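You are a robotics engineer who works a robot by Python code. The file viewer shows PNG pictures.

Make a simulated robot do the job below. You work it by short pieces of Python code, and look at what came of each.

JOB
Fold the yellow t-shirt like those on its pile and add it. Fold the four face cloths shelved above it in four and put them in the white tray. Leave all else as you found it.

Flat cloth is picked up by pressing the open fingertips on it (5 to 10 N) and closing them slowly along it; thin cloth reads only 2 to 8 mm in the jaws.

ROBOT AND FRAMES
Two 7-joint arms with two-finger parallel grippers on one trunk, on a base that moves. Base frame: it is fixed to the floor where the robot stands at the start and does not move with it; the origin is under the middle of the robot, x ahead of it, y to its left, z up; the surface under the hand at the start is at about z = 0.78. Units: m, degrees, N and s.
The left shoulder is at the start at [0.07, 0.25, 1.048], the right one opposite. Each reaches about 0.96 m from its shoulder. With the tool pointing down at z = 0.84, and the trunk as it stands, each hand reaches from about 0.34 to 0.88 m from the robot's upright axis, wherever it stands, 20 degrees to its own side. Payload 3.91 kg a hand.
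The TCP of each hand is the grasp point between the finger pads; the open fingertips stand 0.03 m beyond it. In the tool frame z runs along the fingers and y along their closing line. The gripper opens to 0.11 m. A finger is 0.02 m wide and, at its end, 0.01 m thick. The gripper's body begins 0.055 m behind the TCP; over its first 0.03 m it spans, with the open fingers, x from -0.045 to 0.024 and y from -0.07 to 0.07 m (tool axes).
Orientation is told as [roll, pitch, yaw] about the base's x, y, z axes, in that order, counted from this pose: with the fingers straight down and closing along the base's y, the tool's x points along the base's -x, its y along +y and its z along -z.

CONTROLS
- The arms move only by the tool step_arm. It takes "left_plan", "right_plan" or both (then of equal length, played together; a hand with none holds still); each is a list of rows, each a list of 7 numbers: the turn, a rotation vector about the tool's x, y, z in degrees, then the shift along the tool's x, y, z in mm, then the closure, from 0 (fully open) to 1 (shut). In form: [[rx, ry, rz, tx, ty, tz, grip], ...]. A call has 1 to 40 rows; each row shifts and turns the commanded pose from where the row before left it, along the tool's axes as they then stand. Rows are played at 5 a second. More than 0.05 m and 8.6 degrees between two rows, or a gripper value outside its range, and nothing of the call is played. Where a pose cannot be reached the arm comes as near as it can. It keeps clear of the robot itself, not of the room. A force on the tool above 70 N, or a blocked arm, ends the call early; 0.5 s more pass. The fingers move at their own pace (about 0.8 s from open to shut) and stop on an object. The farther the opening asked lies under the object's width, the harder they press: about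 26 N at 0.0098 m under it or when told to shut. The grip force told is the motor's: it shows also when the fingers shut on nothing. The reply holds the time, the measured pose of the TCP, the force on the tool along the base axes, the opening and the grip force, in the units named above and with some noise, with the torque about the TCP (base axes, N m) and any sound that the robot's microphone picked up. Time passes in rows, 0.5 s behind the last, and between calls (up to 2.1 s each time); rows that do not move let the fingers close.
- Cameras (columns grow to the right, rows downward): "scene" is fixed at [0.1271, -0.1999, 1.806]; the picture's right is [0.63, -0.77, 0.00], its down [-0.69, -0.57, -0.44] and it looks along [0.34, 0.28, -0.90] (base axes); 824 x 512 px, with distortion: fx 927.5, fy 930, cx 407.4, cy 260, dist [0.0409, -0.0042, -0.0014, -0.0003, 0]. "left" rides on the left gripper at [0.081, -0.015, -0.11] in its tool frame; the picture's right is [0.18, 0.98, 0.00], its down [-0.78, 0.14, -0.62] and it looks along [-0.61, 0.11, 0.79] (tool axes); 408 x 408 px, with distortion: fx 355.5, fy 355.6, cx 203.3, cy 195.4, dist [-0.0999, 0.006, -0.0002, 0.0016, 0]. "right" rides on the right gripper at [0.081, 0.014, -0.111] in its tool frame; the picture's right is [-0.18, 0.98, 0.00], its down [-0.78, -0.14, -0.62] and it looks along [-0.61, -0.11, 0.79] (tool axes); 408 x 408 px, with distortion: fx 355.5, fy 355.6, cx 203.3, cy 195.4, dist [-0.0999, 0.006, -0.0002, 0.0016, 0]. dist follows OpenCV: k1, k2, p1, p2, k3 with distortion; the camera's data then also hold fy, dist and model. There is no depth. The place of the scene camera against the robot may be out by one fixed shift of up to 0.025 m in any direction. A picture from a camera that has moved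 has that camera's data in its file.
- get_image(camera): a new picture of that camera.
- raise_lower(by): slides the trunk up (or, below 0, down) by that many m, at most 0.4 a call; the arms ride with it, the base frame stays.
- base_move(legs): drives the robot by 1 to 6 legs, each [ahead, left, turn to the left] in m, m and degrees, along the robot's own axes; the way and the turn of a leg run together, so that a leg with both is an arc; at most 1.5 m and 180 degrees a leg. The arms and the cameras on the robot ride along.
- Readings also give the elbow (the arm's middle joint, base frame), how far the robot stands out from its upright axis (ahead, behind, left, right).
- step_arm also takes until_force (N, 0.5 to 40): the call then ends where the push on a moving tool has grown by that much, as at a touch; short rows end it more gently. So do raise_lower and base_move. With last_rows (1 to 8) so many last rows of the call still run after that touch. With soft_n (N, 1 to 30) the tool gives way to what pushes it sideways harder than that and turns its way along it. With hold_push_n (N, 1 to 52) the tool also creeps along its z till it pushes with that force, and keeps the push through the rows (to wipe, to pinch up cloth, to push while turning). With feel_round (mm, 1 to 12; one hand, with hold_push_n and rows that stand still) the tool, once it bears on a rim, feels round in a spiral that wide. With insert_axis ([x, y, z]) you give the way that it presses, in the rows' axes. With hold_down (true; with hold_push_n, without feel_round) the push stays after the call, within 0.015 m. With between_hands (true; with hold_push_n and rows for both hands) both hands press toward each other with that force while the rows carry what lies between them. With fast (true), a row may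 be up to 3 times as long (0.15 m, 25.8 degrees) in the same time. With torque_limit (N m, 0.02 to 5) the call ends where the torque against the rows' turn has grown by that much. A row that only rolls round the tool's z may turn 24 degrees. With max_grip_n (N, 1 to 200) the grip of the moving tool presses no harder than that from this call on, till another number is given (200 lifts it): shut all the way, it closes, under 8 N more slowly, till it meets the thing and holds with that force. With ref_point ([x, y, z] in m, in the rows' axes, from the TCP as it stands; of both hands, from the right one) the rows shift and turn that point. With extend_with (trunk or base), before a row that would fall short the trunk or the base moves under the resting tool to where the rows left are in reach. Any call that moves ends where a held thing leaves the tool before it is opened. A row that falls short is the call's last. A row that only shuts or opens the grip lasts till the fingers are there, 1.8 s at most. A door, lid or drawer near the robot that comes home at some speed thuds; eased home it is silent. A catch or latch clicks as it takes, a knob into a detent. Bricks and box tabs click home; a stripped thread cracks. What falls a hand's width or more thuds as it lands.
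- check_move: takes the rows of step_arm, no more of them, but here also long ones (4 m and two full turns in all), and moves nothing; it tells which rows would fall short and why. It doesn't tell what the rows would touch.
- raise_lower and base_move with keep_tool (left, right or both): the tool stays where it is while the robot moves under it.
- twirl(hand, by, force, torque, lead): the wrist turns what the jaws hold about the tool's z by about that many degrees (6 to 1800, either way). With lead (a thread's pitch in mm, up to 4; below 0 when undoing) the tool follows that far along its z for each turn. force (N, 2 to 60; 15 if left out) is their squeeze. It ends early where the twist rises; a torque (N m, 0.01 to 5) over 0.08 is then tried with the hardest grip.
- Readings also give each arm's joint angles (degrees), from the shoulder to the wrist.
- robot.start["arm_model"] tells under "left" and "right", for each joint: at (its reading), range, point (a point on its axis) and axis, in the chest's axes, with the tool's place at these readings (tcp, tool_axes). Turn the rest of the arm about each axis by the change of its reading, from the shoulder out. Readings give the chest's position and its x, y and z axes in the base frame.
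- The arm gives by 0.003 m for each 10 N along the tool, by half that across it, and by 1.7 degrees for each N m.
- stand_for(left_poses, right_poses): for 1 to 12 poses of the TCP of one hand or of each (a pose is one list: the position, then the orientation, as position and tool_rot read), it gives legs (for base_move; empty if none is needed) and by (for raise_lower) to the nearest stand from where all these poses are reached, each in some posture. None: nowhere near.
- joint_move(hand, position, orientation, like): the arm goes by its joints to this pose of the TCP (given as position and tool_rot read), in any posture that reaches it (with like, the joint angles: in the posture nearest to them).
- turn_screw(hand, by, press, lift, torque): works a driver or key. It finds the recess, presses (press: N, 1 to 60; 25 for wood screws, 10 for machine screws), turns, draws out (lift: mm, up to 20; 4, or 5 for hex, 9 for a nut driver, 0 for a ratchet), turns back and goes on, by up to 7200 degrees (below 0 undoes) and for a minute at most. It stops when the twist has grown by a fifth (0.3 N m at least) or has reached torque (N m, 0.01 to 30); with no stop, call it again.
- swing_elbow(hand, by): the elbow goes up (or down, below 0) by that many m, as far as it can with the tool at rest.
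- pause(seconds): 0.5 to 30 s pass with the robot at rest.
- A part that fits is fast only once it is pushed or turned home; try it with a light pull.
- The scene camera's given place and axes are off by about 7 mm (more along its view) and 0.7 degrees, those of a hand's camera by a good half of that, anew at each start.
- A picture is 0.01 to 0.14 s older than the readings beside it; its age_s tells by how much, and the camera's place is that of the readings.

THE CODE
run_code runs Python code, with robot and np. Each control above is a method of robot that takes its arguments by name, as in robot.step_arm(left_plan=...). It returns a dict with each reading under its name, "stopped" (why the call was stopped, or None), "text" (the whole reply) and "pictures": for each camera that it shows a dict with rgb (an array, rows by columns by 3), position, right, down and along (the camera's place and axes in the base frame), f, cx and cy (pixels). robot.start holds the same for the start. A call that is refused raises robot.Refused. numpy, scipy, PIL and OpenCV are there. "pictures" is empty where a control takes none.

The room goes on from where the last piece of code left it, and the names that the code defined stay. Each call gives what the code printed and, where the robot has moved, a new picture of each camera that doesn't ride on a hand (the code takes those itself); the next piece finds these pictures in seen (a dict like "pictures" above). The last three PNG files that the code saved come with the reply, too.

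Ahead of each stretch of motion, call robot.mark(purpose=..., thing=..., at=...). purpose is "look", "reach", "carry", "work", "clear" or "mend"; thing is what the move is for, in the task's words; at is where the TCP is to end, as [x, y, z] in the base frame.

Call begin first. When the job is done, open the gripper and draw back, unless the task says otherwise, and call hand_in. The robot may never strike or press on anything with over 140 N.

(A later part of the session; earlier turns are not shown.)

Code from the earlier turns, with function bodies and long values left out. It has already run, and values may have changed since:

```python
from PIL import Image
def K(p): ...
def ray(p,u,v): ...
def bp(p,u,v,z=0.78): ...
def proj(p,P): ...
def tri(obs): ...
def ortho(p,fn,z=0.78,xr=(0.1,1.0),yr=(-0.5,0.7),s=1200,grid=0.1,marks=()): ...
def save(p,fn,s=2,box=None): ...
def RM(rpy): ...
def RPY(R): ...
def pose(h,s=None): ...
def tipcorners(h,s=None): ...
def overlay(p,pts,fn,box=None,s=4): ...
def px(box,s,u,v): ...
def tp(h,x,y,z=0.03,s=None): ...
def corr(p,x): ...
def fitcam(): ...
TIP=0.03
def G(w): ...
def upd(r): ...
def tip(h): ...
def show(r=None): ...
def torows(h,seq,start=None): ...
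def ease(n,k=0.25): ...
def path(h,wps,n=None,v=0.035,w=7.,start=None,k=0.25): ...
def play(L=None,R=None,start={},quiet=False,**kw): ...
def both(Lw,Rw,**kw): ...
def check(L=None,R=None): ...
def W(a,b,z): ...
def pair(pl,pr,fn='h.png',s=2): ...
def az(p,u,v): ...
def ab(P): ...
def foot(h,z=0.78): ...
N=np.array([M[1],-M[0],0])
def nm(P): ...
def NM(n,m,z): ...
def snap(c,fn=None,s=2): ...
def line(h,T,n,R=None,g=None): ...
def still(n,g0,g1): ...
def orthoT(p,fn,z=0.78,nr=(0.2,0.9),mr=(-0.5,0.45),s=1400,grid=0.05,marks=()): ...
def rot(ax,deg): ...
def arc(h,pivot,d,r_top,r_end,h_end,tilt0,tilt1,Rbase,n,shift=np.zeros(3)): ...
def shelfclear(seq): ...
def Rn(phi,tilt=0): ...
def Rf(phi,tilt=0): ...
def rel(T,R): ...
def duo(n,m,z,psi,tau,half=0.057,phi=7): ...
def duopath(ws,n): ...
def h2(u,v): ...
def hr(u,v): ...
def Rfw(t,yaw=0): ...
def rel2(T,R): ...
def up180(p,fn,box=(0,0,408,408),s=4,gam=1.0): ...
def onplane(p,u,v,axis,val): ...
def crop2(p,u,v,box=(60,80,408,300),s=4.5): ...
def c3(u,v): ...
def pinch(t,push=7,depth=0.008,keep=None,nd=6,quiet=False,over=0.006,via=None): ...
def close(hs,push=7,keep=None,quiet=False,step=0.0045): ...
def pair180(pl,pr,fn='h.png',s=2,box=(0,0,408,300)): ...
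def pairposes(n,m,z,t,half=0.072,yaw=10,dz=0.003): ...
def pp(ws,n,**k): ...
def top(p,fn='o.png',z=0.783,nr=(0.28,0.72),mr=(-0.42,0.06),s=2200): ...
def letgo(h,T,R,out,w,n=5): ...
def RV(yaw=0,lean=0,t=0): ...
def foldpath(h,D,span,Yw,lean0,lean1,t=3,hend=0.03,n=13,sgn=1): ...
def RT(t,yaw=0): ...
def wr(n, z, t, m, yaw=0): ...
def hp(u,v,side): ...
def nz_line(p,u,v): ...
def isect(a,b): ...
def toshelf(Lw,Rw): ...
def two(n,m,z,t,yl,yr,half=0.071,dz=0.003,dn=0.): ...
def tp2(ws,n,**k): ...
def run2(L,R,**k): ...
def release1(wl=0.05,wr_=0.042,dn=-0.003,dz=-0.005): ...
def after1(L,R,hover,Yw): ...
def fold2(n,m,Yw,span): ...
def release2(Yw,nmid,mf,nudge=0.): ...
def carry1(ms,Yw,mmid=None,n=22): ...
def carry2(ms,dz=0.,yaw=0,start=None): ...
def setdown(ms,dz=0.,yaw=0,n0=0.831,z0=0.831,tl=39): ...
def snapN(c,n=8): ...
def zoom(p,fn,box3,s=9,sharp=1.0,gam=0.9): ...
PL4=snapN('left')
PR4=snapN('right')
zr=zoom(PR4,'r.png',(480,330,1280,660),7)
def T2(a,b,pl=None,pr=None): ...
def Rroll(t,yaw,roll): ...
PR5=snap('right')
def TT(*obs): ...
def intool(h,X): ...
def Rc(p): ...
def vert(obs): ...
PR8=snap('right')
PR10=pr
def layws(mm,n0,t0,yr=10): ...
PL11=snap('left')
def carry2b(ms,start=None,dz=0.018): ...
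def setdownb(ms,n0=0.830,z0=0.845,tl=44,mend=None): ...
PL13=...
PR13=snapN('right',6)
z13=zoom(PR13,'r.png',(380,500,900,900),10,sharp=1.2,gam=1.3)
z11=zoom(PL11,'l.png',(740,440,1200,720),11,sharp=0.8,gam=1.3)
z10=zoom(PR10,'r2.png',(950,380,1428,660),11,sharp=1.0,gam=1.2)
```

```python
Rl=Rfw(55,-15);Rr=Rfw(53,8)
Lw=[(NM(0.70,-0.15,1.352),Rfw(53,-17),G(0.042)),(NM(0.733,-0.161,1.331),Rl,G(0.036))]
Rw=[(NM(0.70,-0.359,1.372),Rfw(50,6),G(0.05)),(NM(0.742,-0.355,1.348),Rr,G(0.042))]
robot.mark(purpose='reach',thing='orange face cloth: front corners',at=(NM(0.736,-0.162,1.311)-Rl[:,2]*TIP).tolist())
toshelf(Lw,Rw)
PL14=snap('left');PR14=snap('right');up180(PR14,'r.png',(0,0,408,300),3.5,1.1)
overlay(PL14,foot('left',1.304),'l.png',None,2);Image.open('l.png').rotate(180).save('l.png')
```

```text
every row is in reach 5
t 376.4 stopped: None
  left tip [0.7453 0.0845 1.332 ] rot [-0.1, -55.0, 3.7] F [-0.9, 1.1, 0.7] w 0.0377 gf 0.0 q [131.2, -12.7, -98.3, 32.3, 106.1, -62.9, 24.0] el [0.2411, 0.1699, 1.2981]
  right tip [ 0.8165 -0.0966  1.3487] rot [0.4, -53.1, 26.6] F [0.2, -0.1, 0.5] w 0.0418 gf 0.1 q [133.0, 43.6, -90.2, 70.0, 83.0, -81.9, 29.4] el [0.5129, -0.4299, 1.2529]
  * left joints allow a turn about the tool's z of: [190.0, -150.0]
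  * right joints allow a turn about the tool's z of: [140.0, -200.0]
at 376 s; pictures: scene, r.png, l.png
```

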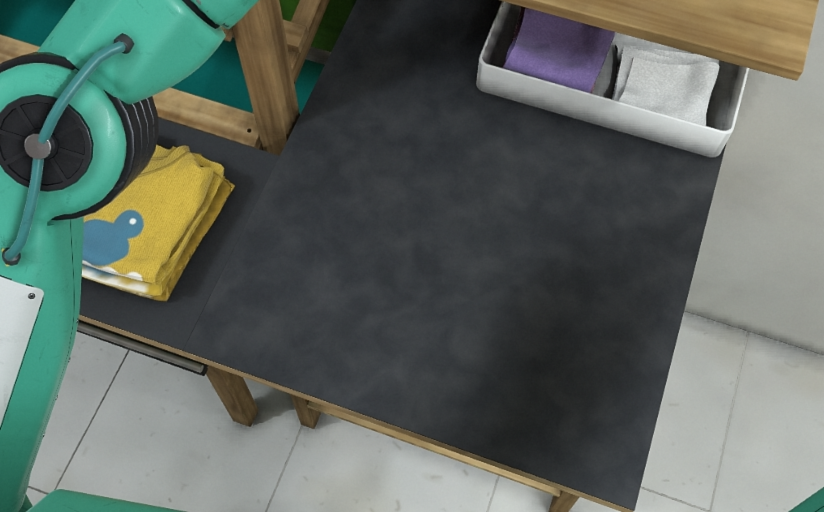

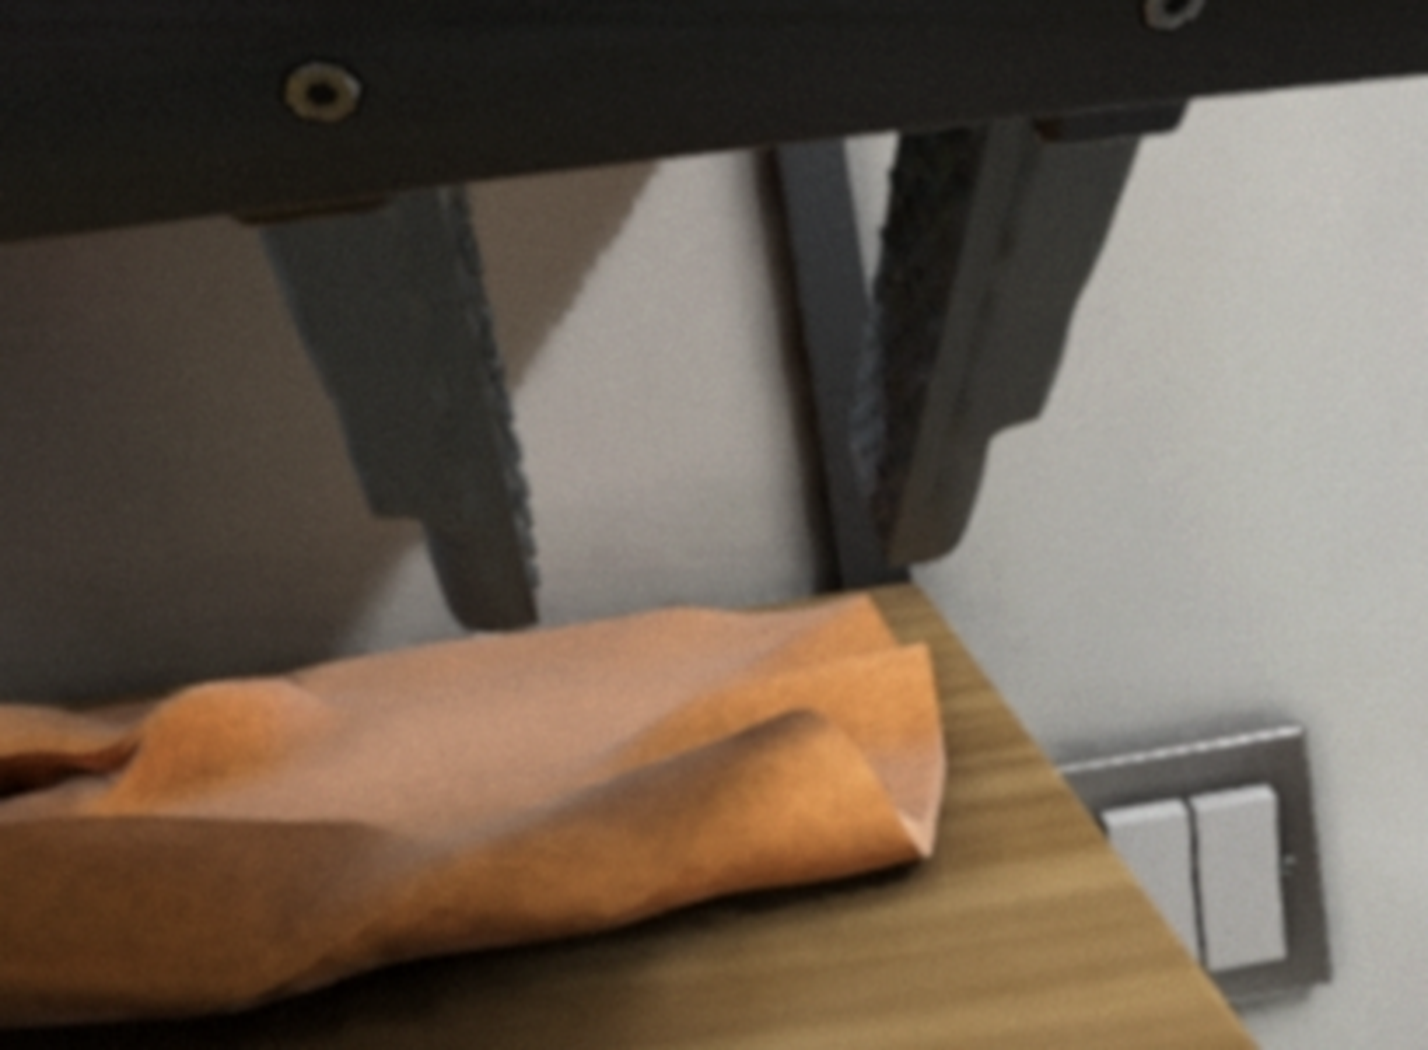

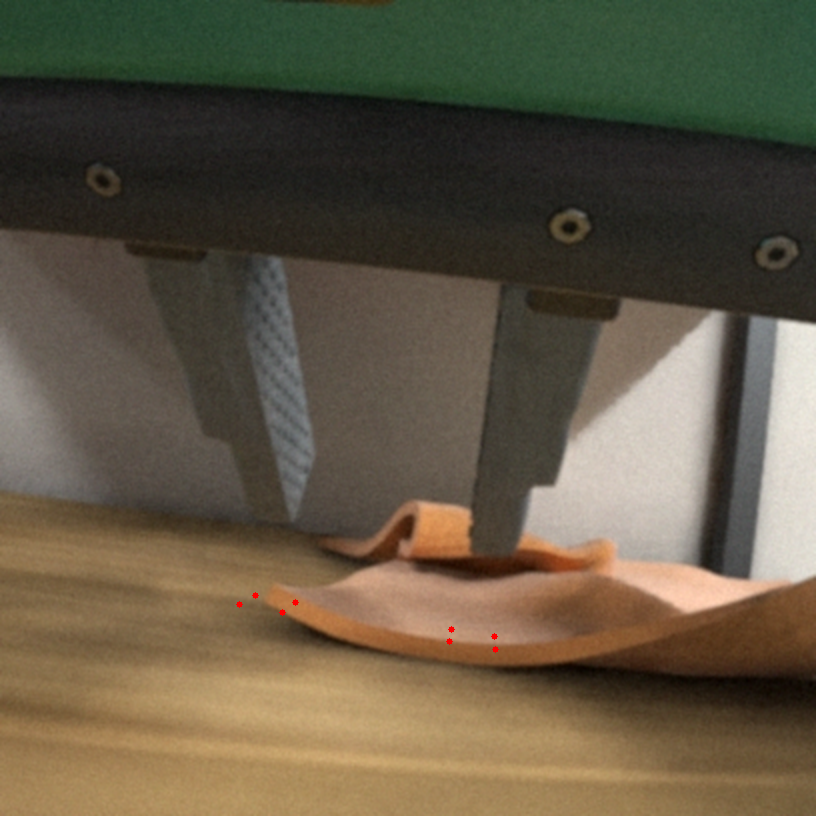

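```python
def i3(p,X):
    u,v=proj(p,np.array([X]))[0];return round((408-.5-u)*3.5),round((300-.5-v)*3.5)
r2=lambda u,v:(408-u/2-.5,408-v/2-.5)
print('shelf',nm(bp(PL14,*r2(300,752),1.30)),'front',[nm(bp(PL14,*r2(*q),1.30)).tolist() for q in[(250,620),(400,657),(500,668),(600,668)]])
print('corner',TT((PL14,r2(272,595)),(PL13,c3(553,720))))
for q in[(800,503),(990,505),(1175,745),(1175,312),(400,690)]:
    print(q,[(z,nm(bp(PR13,*z13(*q),z))[:2].tolist(),i3(PR14,bp(PR13,*z13(*q),z))) for z in(1.305,1.315,1.32,1.325,1.33)])
print('fold end',TT((PR13,z13(1175,745)),(PR14,c3(926,853))),'ridge2',TT((PR13,z13(1175,312)),(PR14,c3(924,645))),'apex',TT((PR13,z13(975,500)),(PR14,c3(808,710))))
print('shelf edge R',nm(bp(PR14,*c3(1240,1030),1.30)),nm(bp(PR14,*c3(915,585),1.30)),'fold',[nm(bp(PR14,*c3(*q),1.30)).tolist() for q in[(926,858),(700,900),(380,965),(240,1012)]])
z14=zoom(PR14,'r.png',(380,560,1000,1000),8,sharp=1.2,gam=1.2)
```

```text
shelf [ 0.67  -0.144  1.3  ] front [[0.738, -0.134, 1.3], [0.721, -0.166, 1.3], [0.72, -0.188, 1.3], [0.727, -0.215, 1.3]]
corner ([0.7274, -0.1378, 1.3088], [0.0002, 0.0002])
(800, 503) [(1.305, [0.797, -0.35], (720, 743)), (1.315, [0.776, -0.351], (709, 721)), (1.32, [0.765, -0.351], (702, 708)), (1.325, [0.754, -0.351], (695, 694)), (1.33, [0.744, -0.351], (687, 678))]
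(990, 505) [(1.305, [0.791, -0.368], (822, 739)), (1.315, [0.77, -0.367], (815, 717)), (1.32, [0.759, -0.367], (810, 703)), (1.325, [0.749, -0.366], (805, 688)), (1.33, [0.738, -0.366], (799, 671))]
(1175, 745) [(1.305, [0.741, -0.379], (922, 837)), (1.315, [0.724, -0.377], (916, 813)), (1.32, [0.715, -0.376], (913, 798)), (1.325, [0.706, -0.375], (910, 781)), (1.33, [0.697, -0.375], (906, 761))]
(1175, 312) [(1.305, [0.83, -0.392], (927, 665)), (1.315, [0.807, -0.389], (924, 644)), (1.32, [0.795, -0.388], (922, 631)), (1.325, [0.783, -0.387], (920, 617)), (1.33, [0.771, -0.386], (918, 602))]
(400, 690) [(1.305, [0.771, -0.313], (482, 824)), (1.315, [0.751, -0.316], (460, 802)), (1.32, [0.741, -0.318], (447, 790)), (1.325, [0.731, -0.319], (433, 775)), (1.33, [0.721, -0.32], (416, 759))]
fold end ([0.7553, -0.3799, 1.2972], [0.0001, 0.0001]) ridge2 ([0.808, -0.3894, 1.3144], [0.0, 0.0]) apex ([0.7678, -0.3661, 1.3167], [0.0002, 0.0002])
shelf edge R [ 0.694 -0.402  1.3  ] [ 0.944 -0.403  1.3  ] fold [[0.747, -0.379, 1.3], [0.743, -0.348, 1.3], [0.735, -0.307, 1.3], [0.725, -0.292, 1.3]]
at 376 s; pictures: r.png
```

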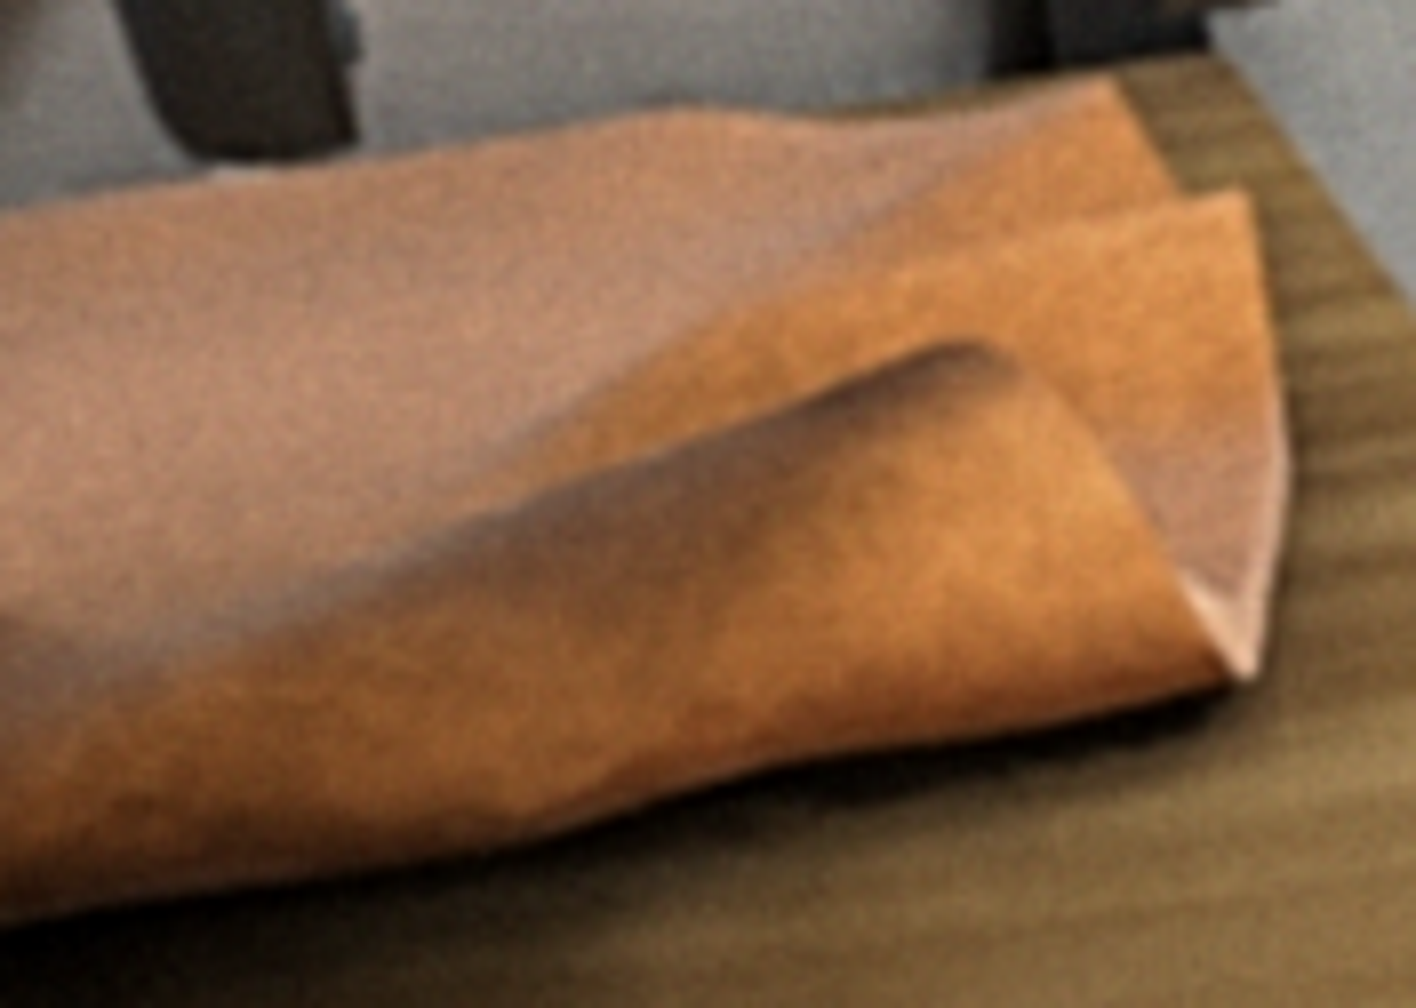

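```python
r=pinch({'left':(NM(0.744,-0.165,1.311),Rl)},keep={'left':-Rl[:,1]*0.7},via={'left':(NM(0.742,-0.164,1.324),Rl,G(0.036))},over=0.005,nd=7)
PL15=snap('left');PR15=snap('right');up180(PR15,'r.png',(0,0,408,300),3.5,1.1);up180(PL15,'l.png',(0,0,408,300),3.5,1.1)
```

```text
touch {'left': [0.745, -0.165, 1.312]} stopped in row 7 (left hand): th
t 380.7 stopped: None
  left tip [0.7583 0.075  1.311 ] rot [0.1, -55.3, 3.9] F [-1.4, 3.3, 6.5] w 0.0043 gf 8.9 q [130.1, -13.9, -100.5, 32.9, 106.0, -60.6, 26.0] el [0.2481, 0.164, 1.2919]
  right tip [ 0.8166 -0.0965  1.3487] rot [0.4, -53.0, 26.6] F [0.2, -0.4, 0.5] w 0.0418 gf 0.1 q [132.9, 43.7, -90.3, 70.1, 83.0, -81.8, 29.4] el [0.5129, -0.431, 1.253]
  * left joints allow a turn about the tool's z of: [190.0, -150.0]
[[0.742, -0.173, 1.311]]
at 381 s; pictures: scene, r.png, l.png
```

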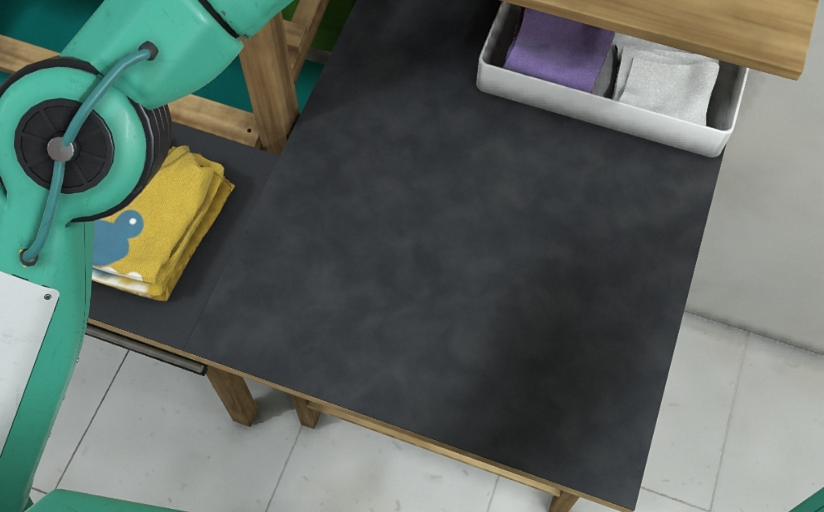

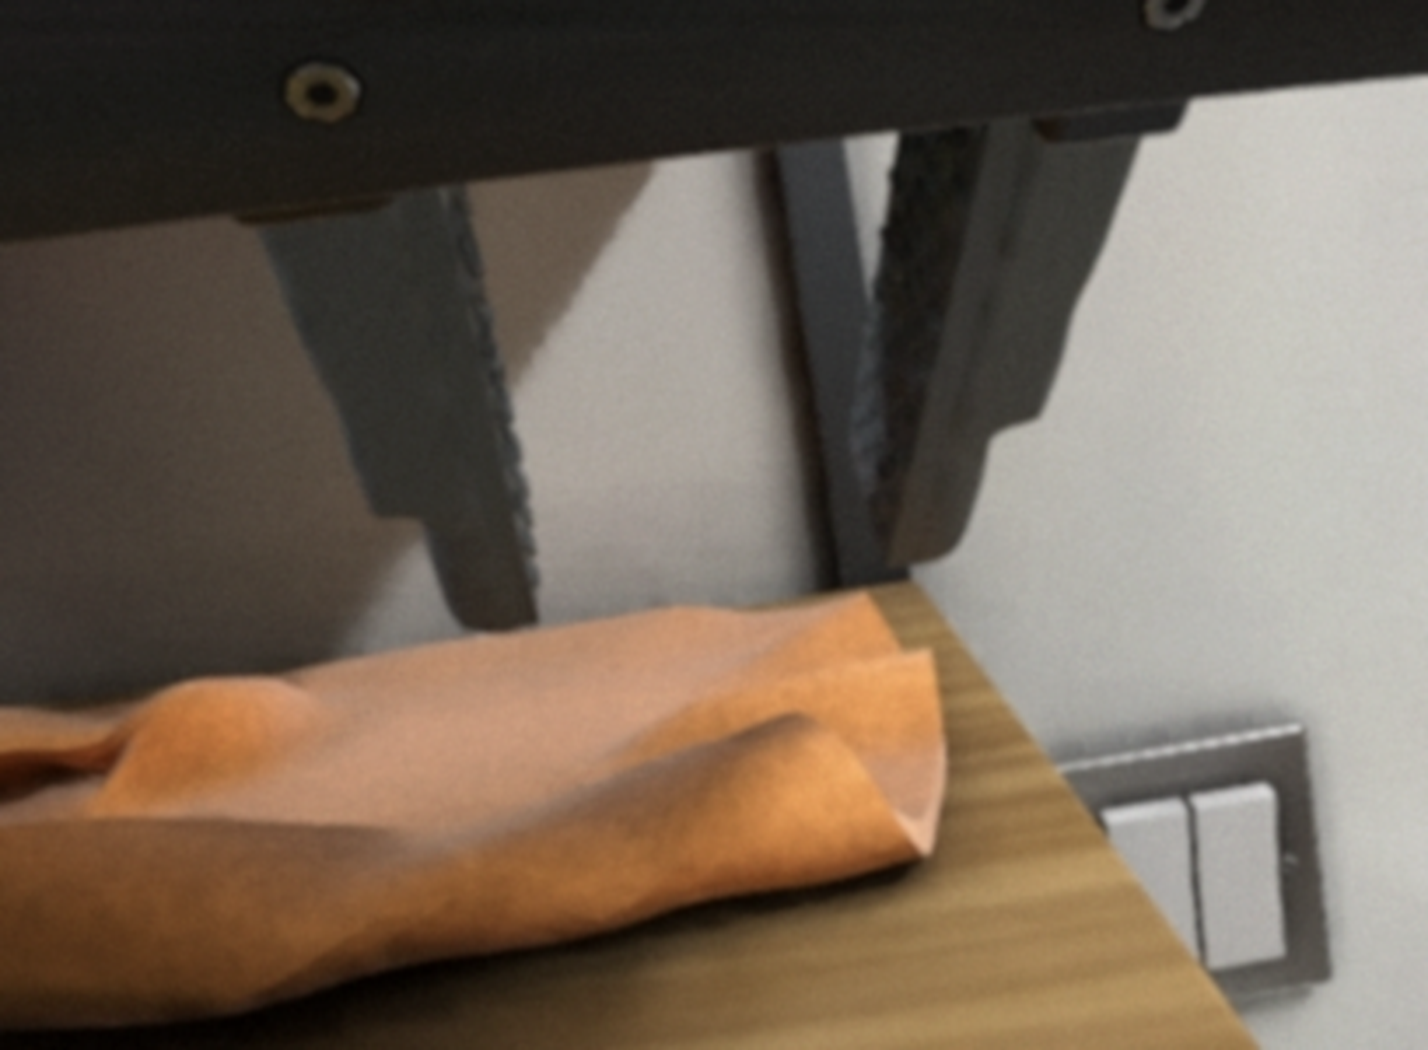

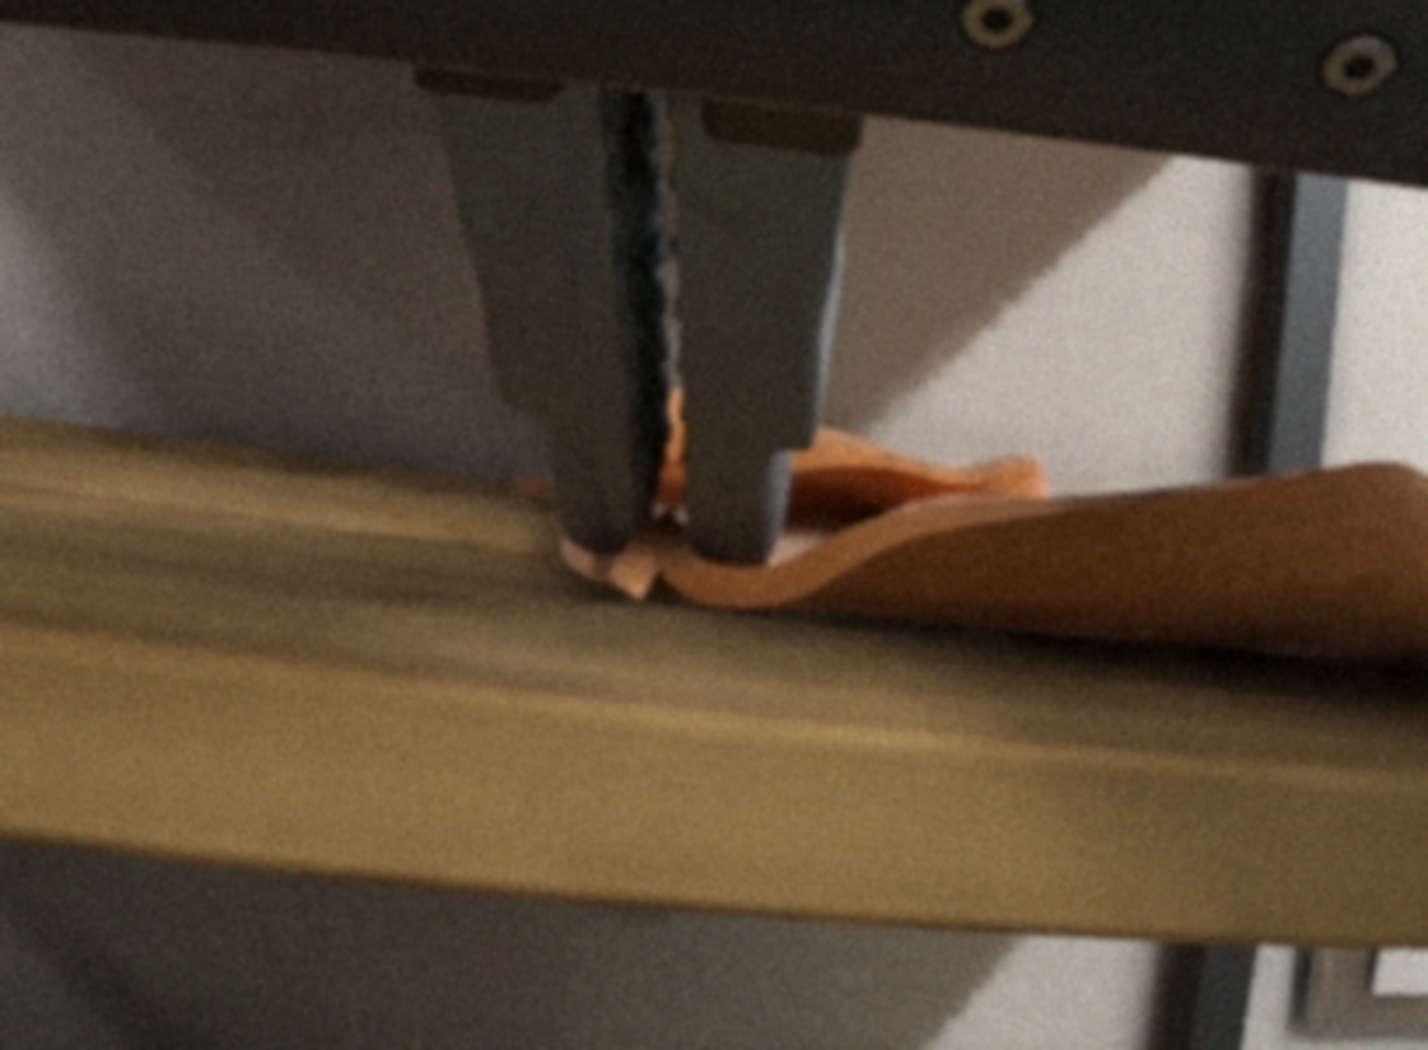

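```python
Rr=Rfw(57,24)
R=path('right',[(NM(0.778,-0.353,1.334),Rr,G(0.042))],n=5);check(R=R)
robot.mark(purpose='reach',thing='orange face cloth: curled right corner',at=(NM(0.781,-0.351,1.314)-Rr[:,2]*TIP).tolist())
play(R=R)
PR16=snap('right');up180(PR16,'r.png',(0,0,408,300),3.5,1.0)
```

```text
every row is in reach
t 382.3 stopped: None
  left tip [0.7584 0.0742 1.3109] rot [0.1, -55.3, 3.9] F [-0.2, 2.2, 6.3] w 0.0043 gf 8.8 q [130.1, -13.9, -100.5, 32.9, 106.0, -60.6, 26.0] el [0.2481, 0.164, 1.2919]
  right tip [ 0.8503 -0.0833  1.3341] rot [0.1, -56.9, 42.8] F [0.4, 0.0, 0.5] w 0.0418 gf 0.1 q [126.0, 45.7, -84.2, 64.9, 90.9, -72.7, 10.0] el [0.53, -0.432, 1.222]
  * right joints allow a turn about the tool's z of: [160.0, -180.0]
at 382 s; pictures: scene, r.png
```

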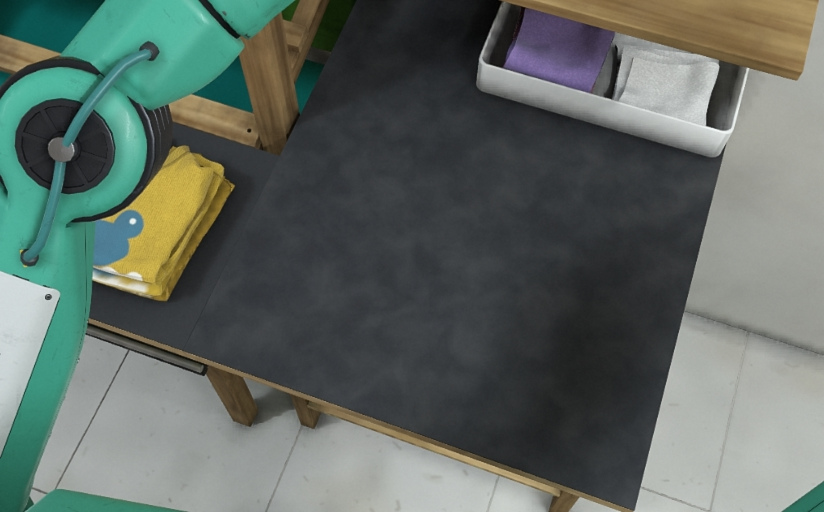

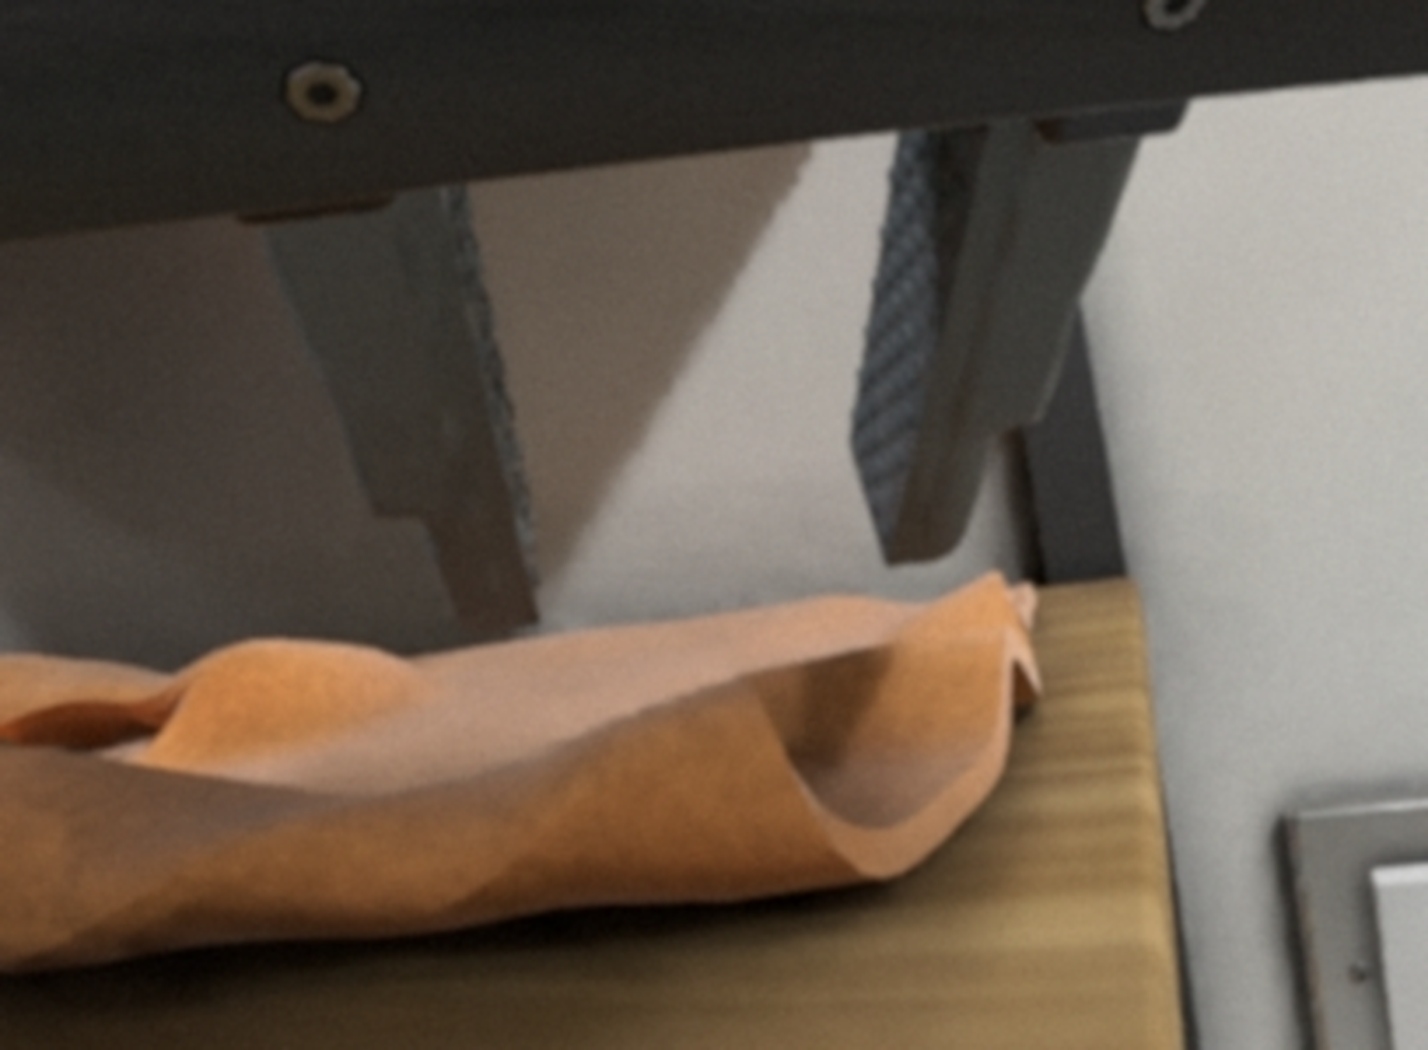

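```python
print('fold end',TT((PR15,c3(926,853)),(PR16,c3(878,872))))
print('apex',TT((PR15,c3(805,714)),(PR16,c3(748,686))))
print('ridge2',TT((PR15,c3(930,652)),(PR16,c3(1008,632))))
for q in[(885,805),(860,765),(835,730),(805,714),(760,728),(720,745)]:
    o,d=ray(PR15,*c3(*q));print(q,[(np.round(nm(X),3).tolist(),i3(PR16,X)) for X in [o+d*(n_-o@N)/(d@N) for n_ in(0.745,0.755,0.765,0.78,0.795)]])
print([ (nm(c).tolist()) for c in tipcorners('right')])
z16=zoom(PR16,'r.png',(480,560,1080,960),8,sharp=1.2,gam=1.0)
```

```text
fold end ([0.7434, -0.3791, 1.3017], [0.0002, 0.0002])
apex ([0.7531, -0.3657, 1.3195], [0.0006, 0.0006])
ridge2 ([0.7981, -0.3891, 1.3147], [0.0005, 0.0005])
(885, 805) [([0.745, -0.375, 1.309], (828, 799)), ([0.755, -0.375, 1.305], (859, 804)), ([0.765, -0.376, 1.301], (886, 808)), ([0.78, -0.377, 1.296], (920, 813)), ([0.795, -0.377, 1.29], (949, 818))]
(860, 765) [([0.745, -0.372, 1.314], (794, 742)), ([0.755, -0.373, 1.311], (825, 748)), ([0.765, -0.373, 1.308], (853, 753)), ([0.78, -0.373, 1.303], (887, 759)), ([0.795, -0.374, 1.298], (917, 764))]
(835, 730) [([0.745, -0.369, 1.32], (761, 693)), ([0.755, -0.37, 1.317], (793, 699)), ([0.765, -0.37, 1.314], (820, 705)), ([0.78, -0.37, 1.309], (855, 712)), ([0.795, -0.371, 1.305], (885, 718))]
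(805, 714) [([0.745, -0.366, 1.322], (723, 669)), ([0.755, -0.366, 1.32], (755, 676)), ([0.765, -0.366, 1.317], (783, 682)), ([0.78, -0.366, 1.313], (818, 690)), ([0.795, -0.366, 1.308], (848, 696))]
(760, 728) [([0.745, -0.36, 1.321], (668, 685)), ([0.755, -0.359, 1.318], (700, 691)), ([0.765, -0.359, 1.316], (728, 697)), ([0.78, -0.358, 1.311], (764, 704)), ([0.795, -0.358, 1.307], (794, 710))]
(720, 745) [([0.745, -0.354, 1.32], (621, 704)), ([0.755, -0.353, 1.317], (653, 710)), ([0.765, -0.353, 1.314], (681, 716)), ([0.78, -0.352, 1.309], (717, 723)), ([0.795, -0.35, 1.305], (747, 728))]
[[0.774, -0.332, 1.343], [0.77, -0.323, 1.343], [0.765, -0.336, 1.326], [0.76, -0.327, 1.326], [0.792, -0.37, 1.342], [0.796, -0.379, 1.342], [0.782, -0.374, 1.326], [0.786, -0.383, 1.326]]
at 382 s; pictures: r.png
```

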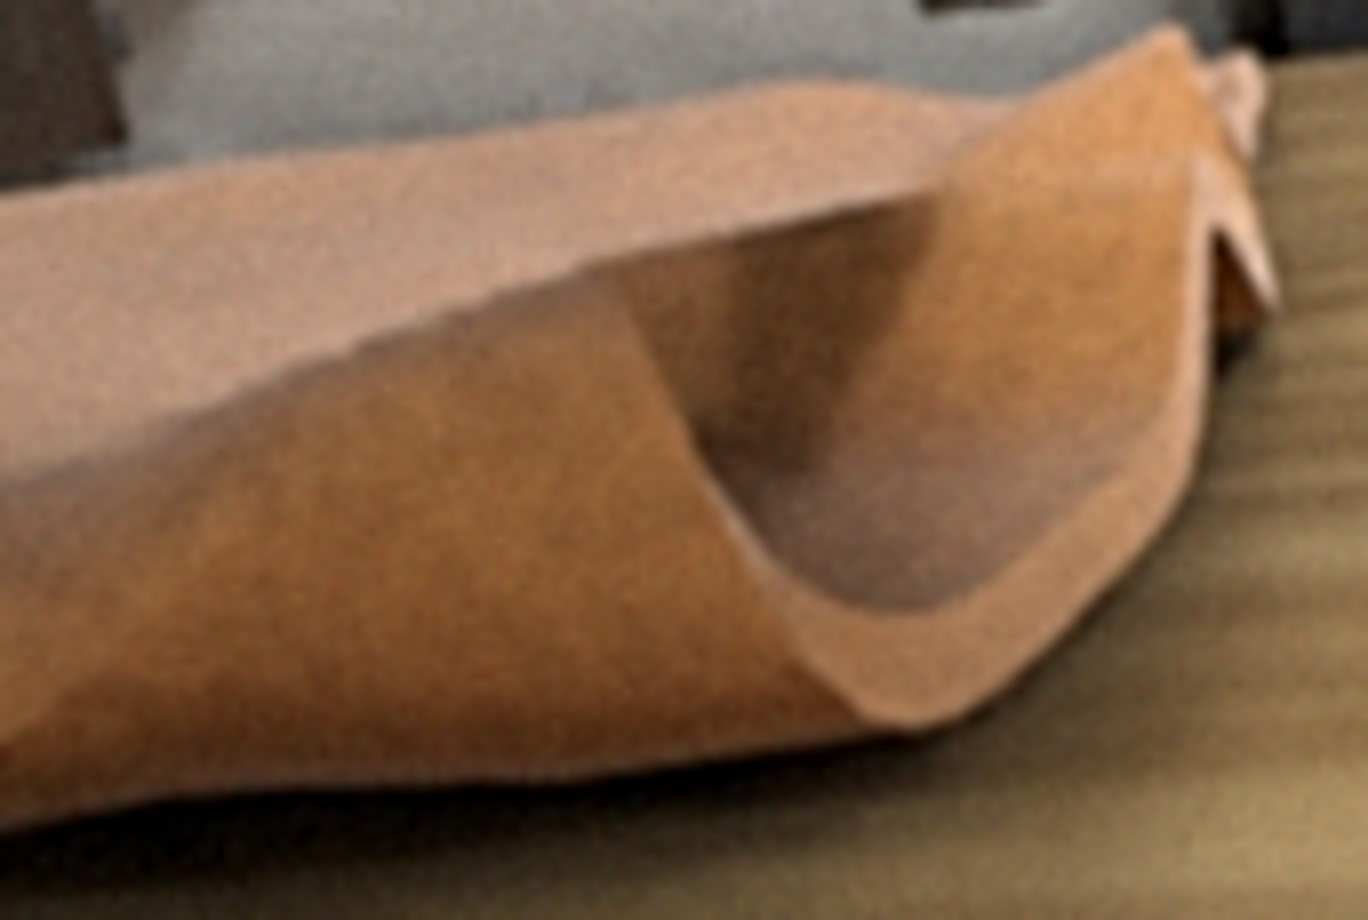

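```python
r=pinch({'right':(NM(0.781,-0.350,1.314),Rr)},push=4,keep={'right':Rr[:,1]*0.9},over=0.005,nd=6,depth=0.007)
PR17=snap('right');up180(PR17,'r.png',(0,0,408,300),3.5,0.9)
```

```text
touch {'right': [0.78, -0.351, 1.311]} stopped in row 6 (right hand): t
t 386.6 stopped: None
  left tip [0.7583 0.0741 1.3117] rot [0.1, -55.3, 3.8] F [-1.0, 1.1, 1.9] w 0.0043 gf 9.1 q [130.1, -13.9, -100.4, 33.0, 105.9, -60.6, 26.0] el [0.2479, 0.165, 1.292]
  right tip [ 0.842  -0.0695  1.3105] rot [0.3, -57.2, 42.2] F [1.6, -0.9, 4.6] w 0.0036 gf 4.7 q [124.8, 47.3, -85.4, 70.7, 89.4, -70.3, 14.7] el [0.5322, -0.441, 1.2131]
  * right joints allow a turn about the tool's z of: [150.0, -180.0]
[[0.775, -0.337, 1.311]]
at 387 s; pictures: scene, r.png
```

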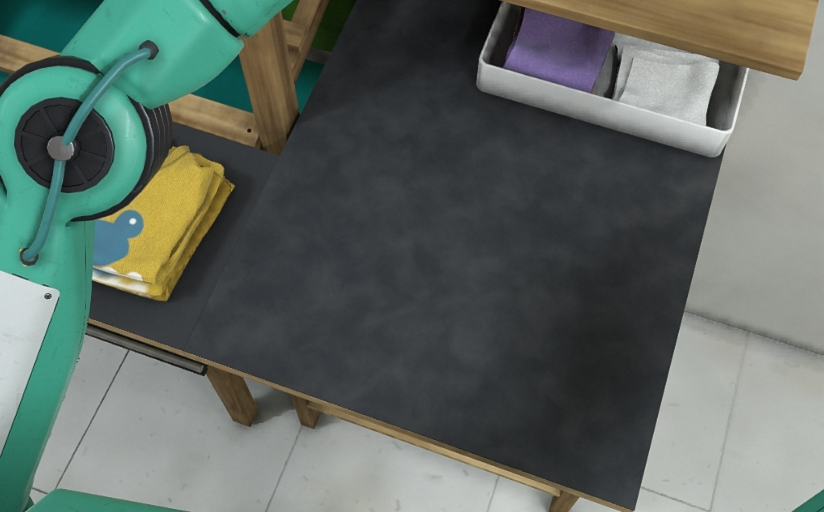

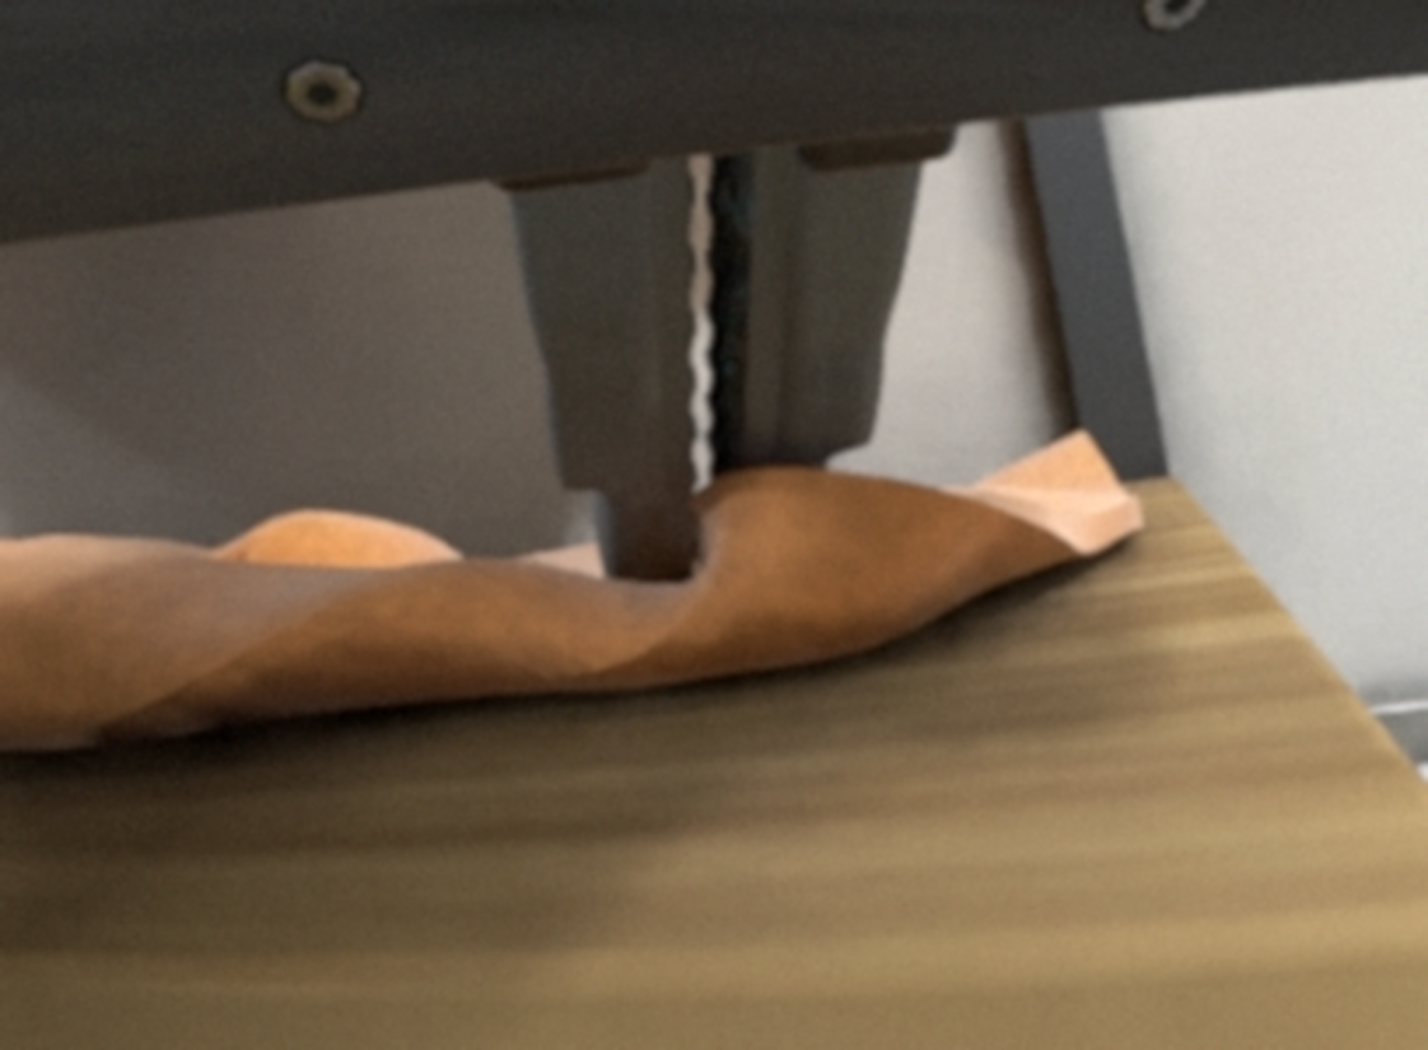

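```python
Lw=[(NM(0.739,-0.171,1.332),Rfw(55,-14),1.),(NM(0.70,-0.168,1.358),Rfw(55,-12),1.)]
Rw=[(NM(0.762,-0.338,1.345),Rfw(57,20),1.),(NM(0.70,-0.339,1.365),Rfw(55,12),1.)]
L=path('left',Lw,n=8);R=path('right',Rw,n=8)
print([round(float(np.linalg.norm(a[0]-b[0])),3) for a,b in zip(L,R)])
robot.mark(purpose='carry',thing='orange face cloth',at=NM(0.61,-0.27,0.87).tolist())
run2(L,R)
pl=snap('left');pr=snap('right');up180(pr,'r.png',(0,0,408,300),3.5,0.8);up180(pl,'l.png',(0,0,408,300),3.5,0.8)
```

```text
[0.167, 0.168, 0.169, 0.17, 0.171, 0.171, 0.171, 0.171]
t 389.4 stopped: None
  left tip [0.7164 0.0677 1.3573] rot [0.0, -54.9, 6.6] F [-0.5, 0.7, 0.2] w 0.0041 gf 8.3 q [135.4, -11.6, -98.5, 36.8, 105.1, -65.9, 30.5] el [0.2221, 0.1669, 1.3219]
  right tip [ 0.7716 -0.0938  1.3641] rot [-0.6, -54.7, 31.6] F [0.4, 0.0, 0.4] w 0.0036 gf 4.9 q [134.6, 46.0, -87.7, 76.9, 84.4, -83.2, 30.3] el [0.5059, -0.4481, 1.2541]
  * left joints allow a turn about the tool's z of: [200.0, -140.0]
  * right joints allow a turn about the tool's z of: [140.0, -200.0]
at 389 s; pictures: scene, r.png, l.png
```

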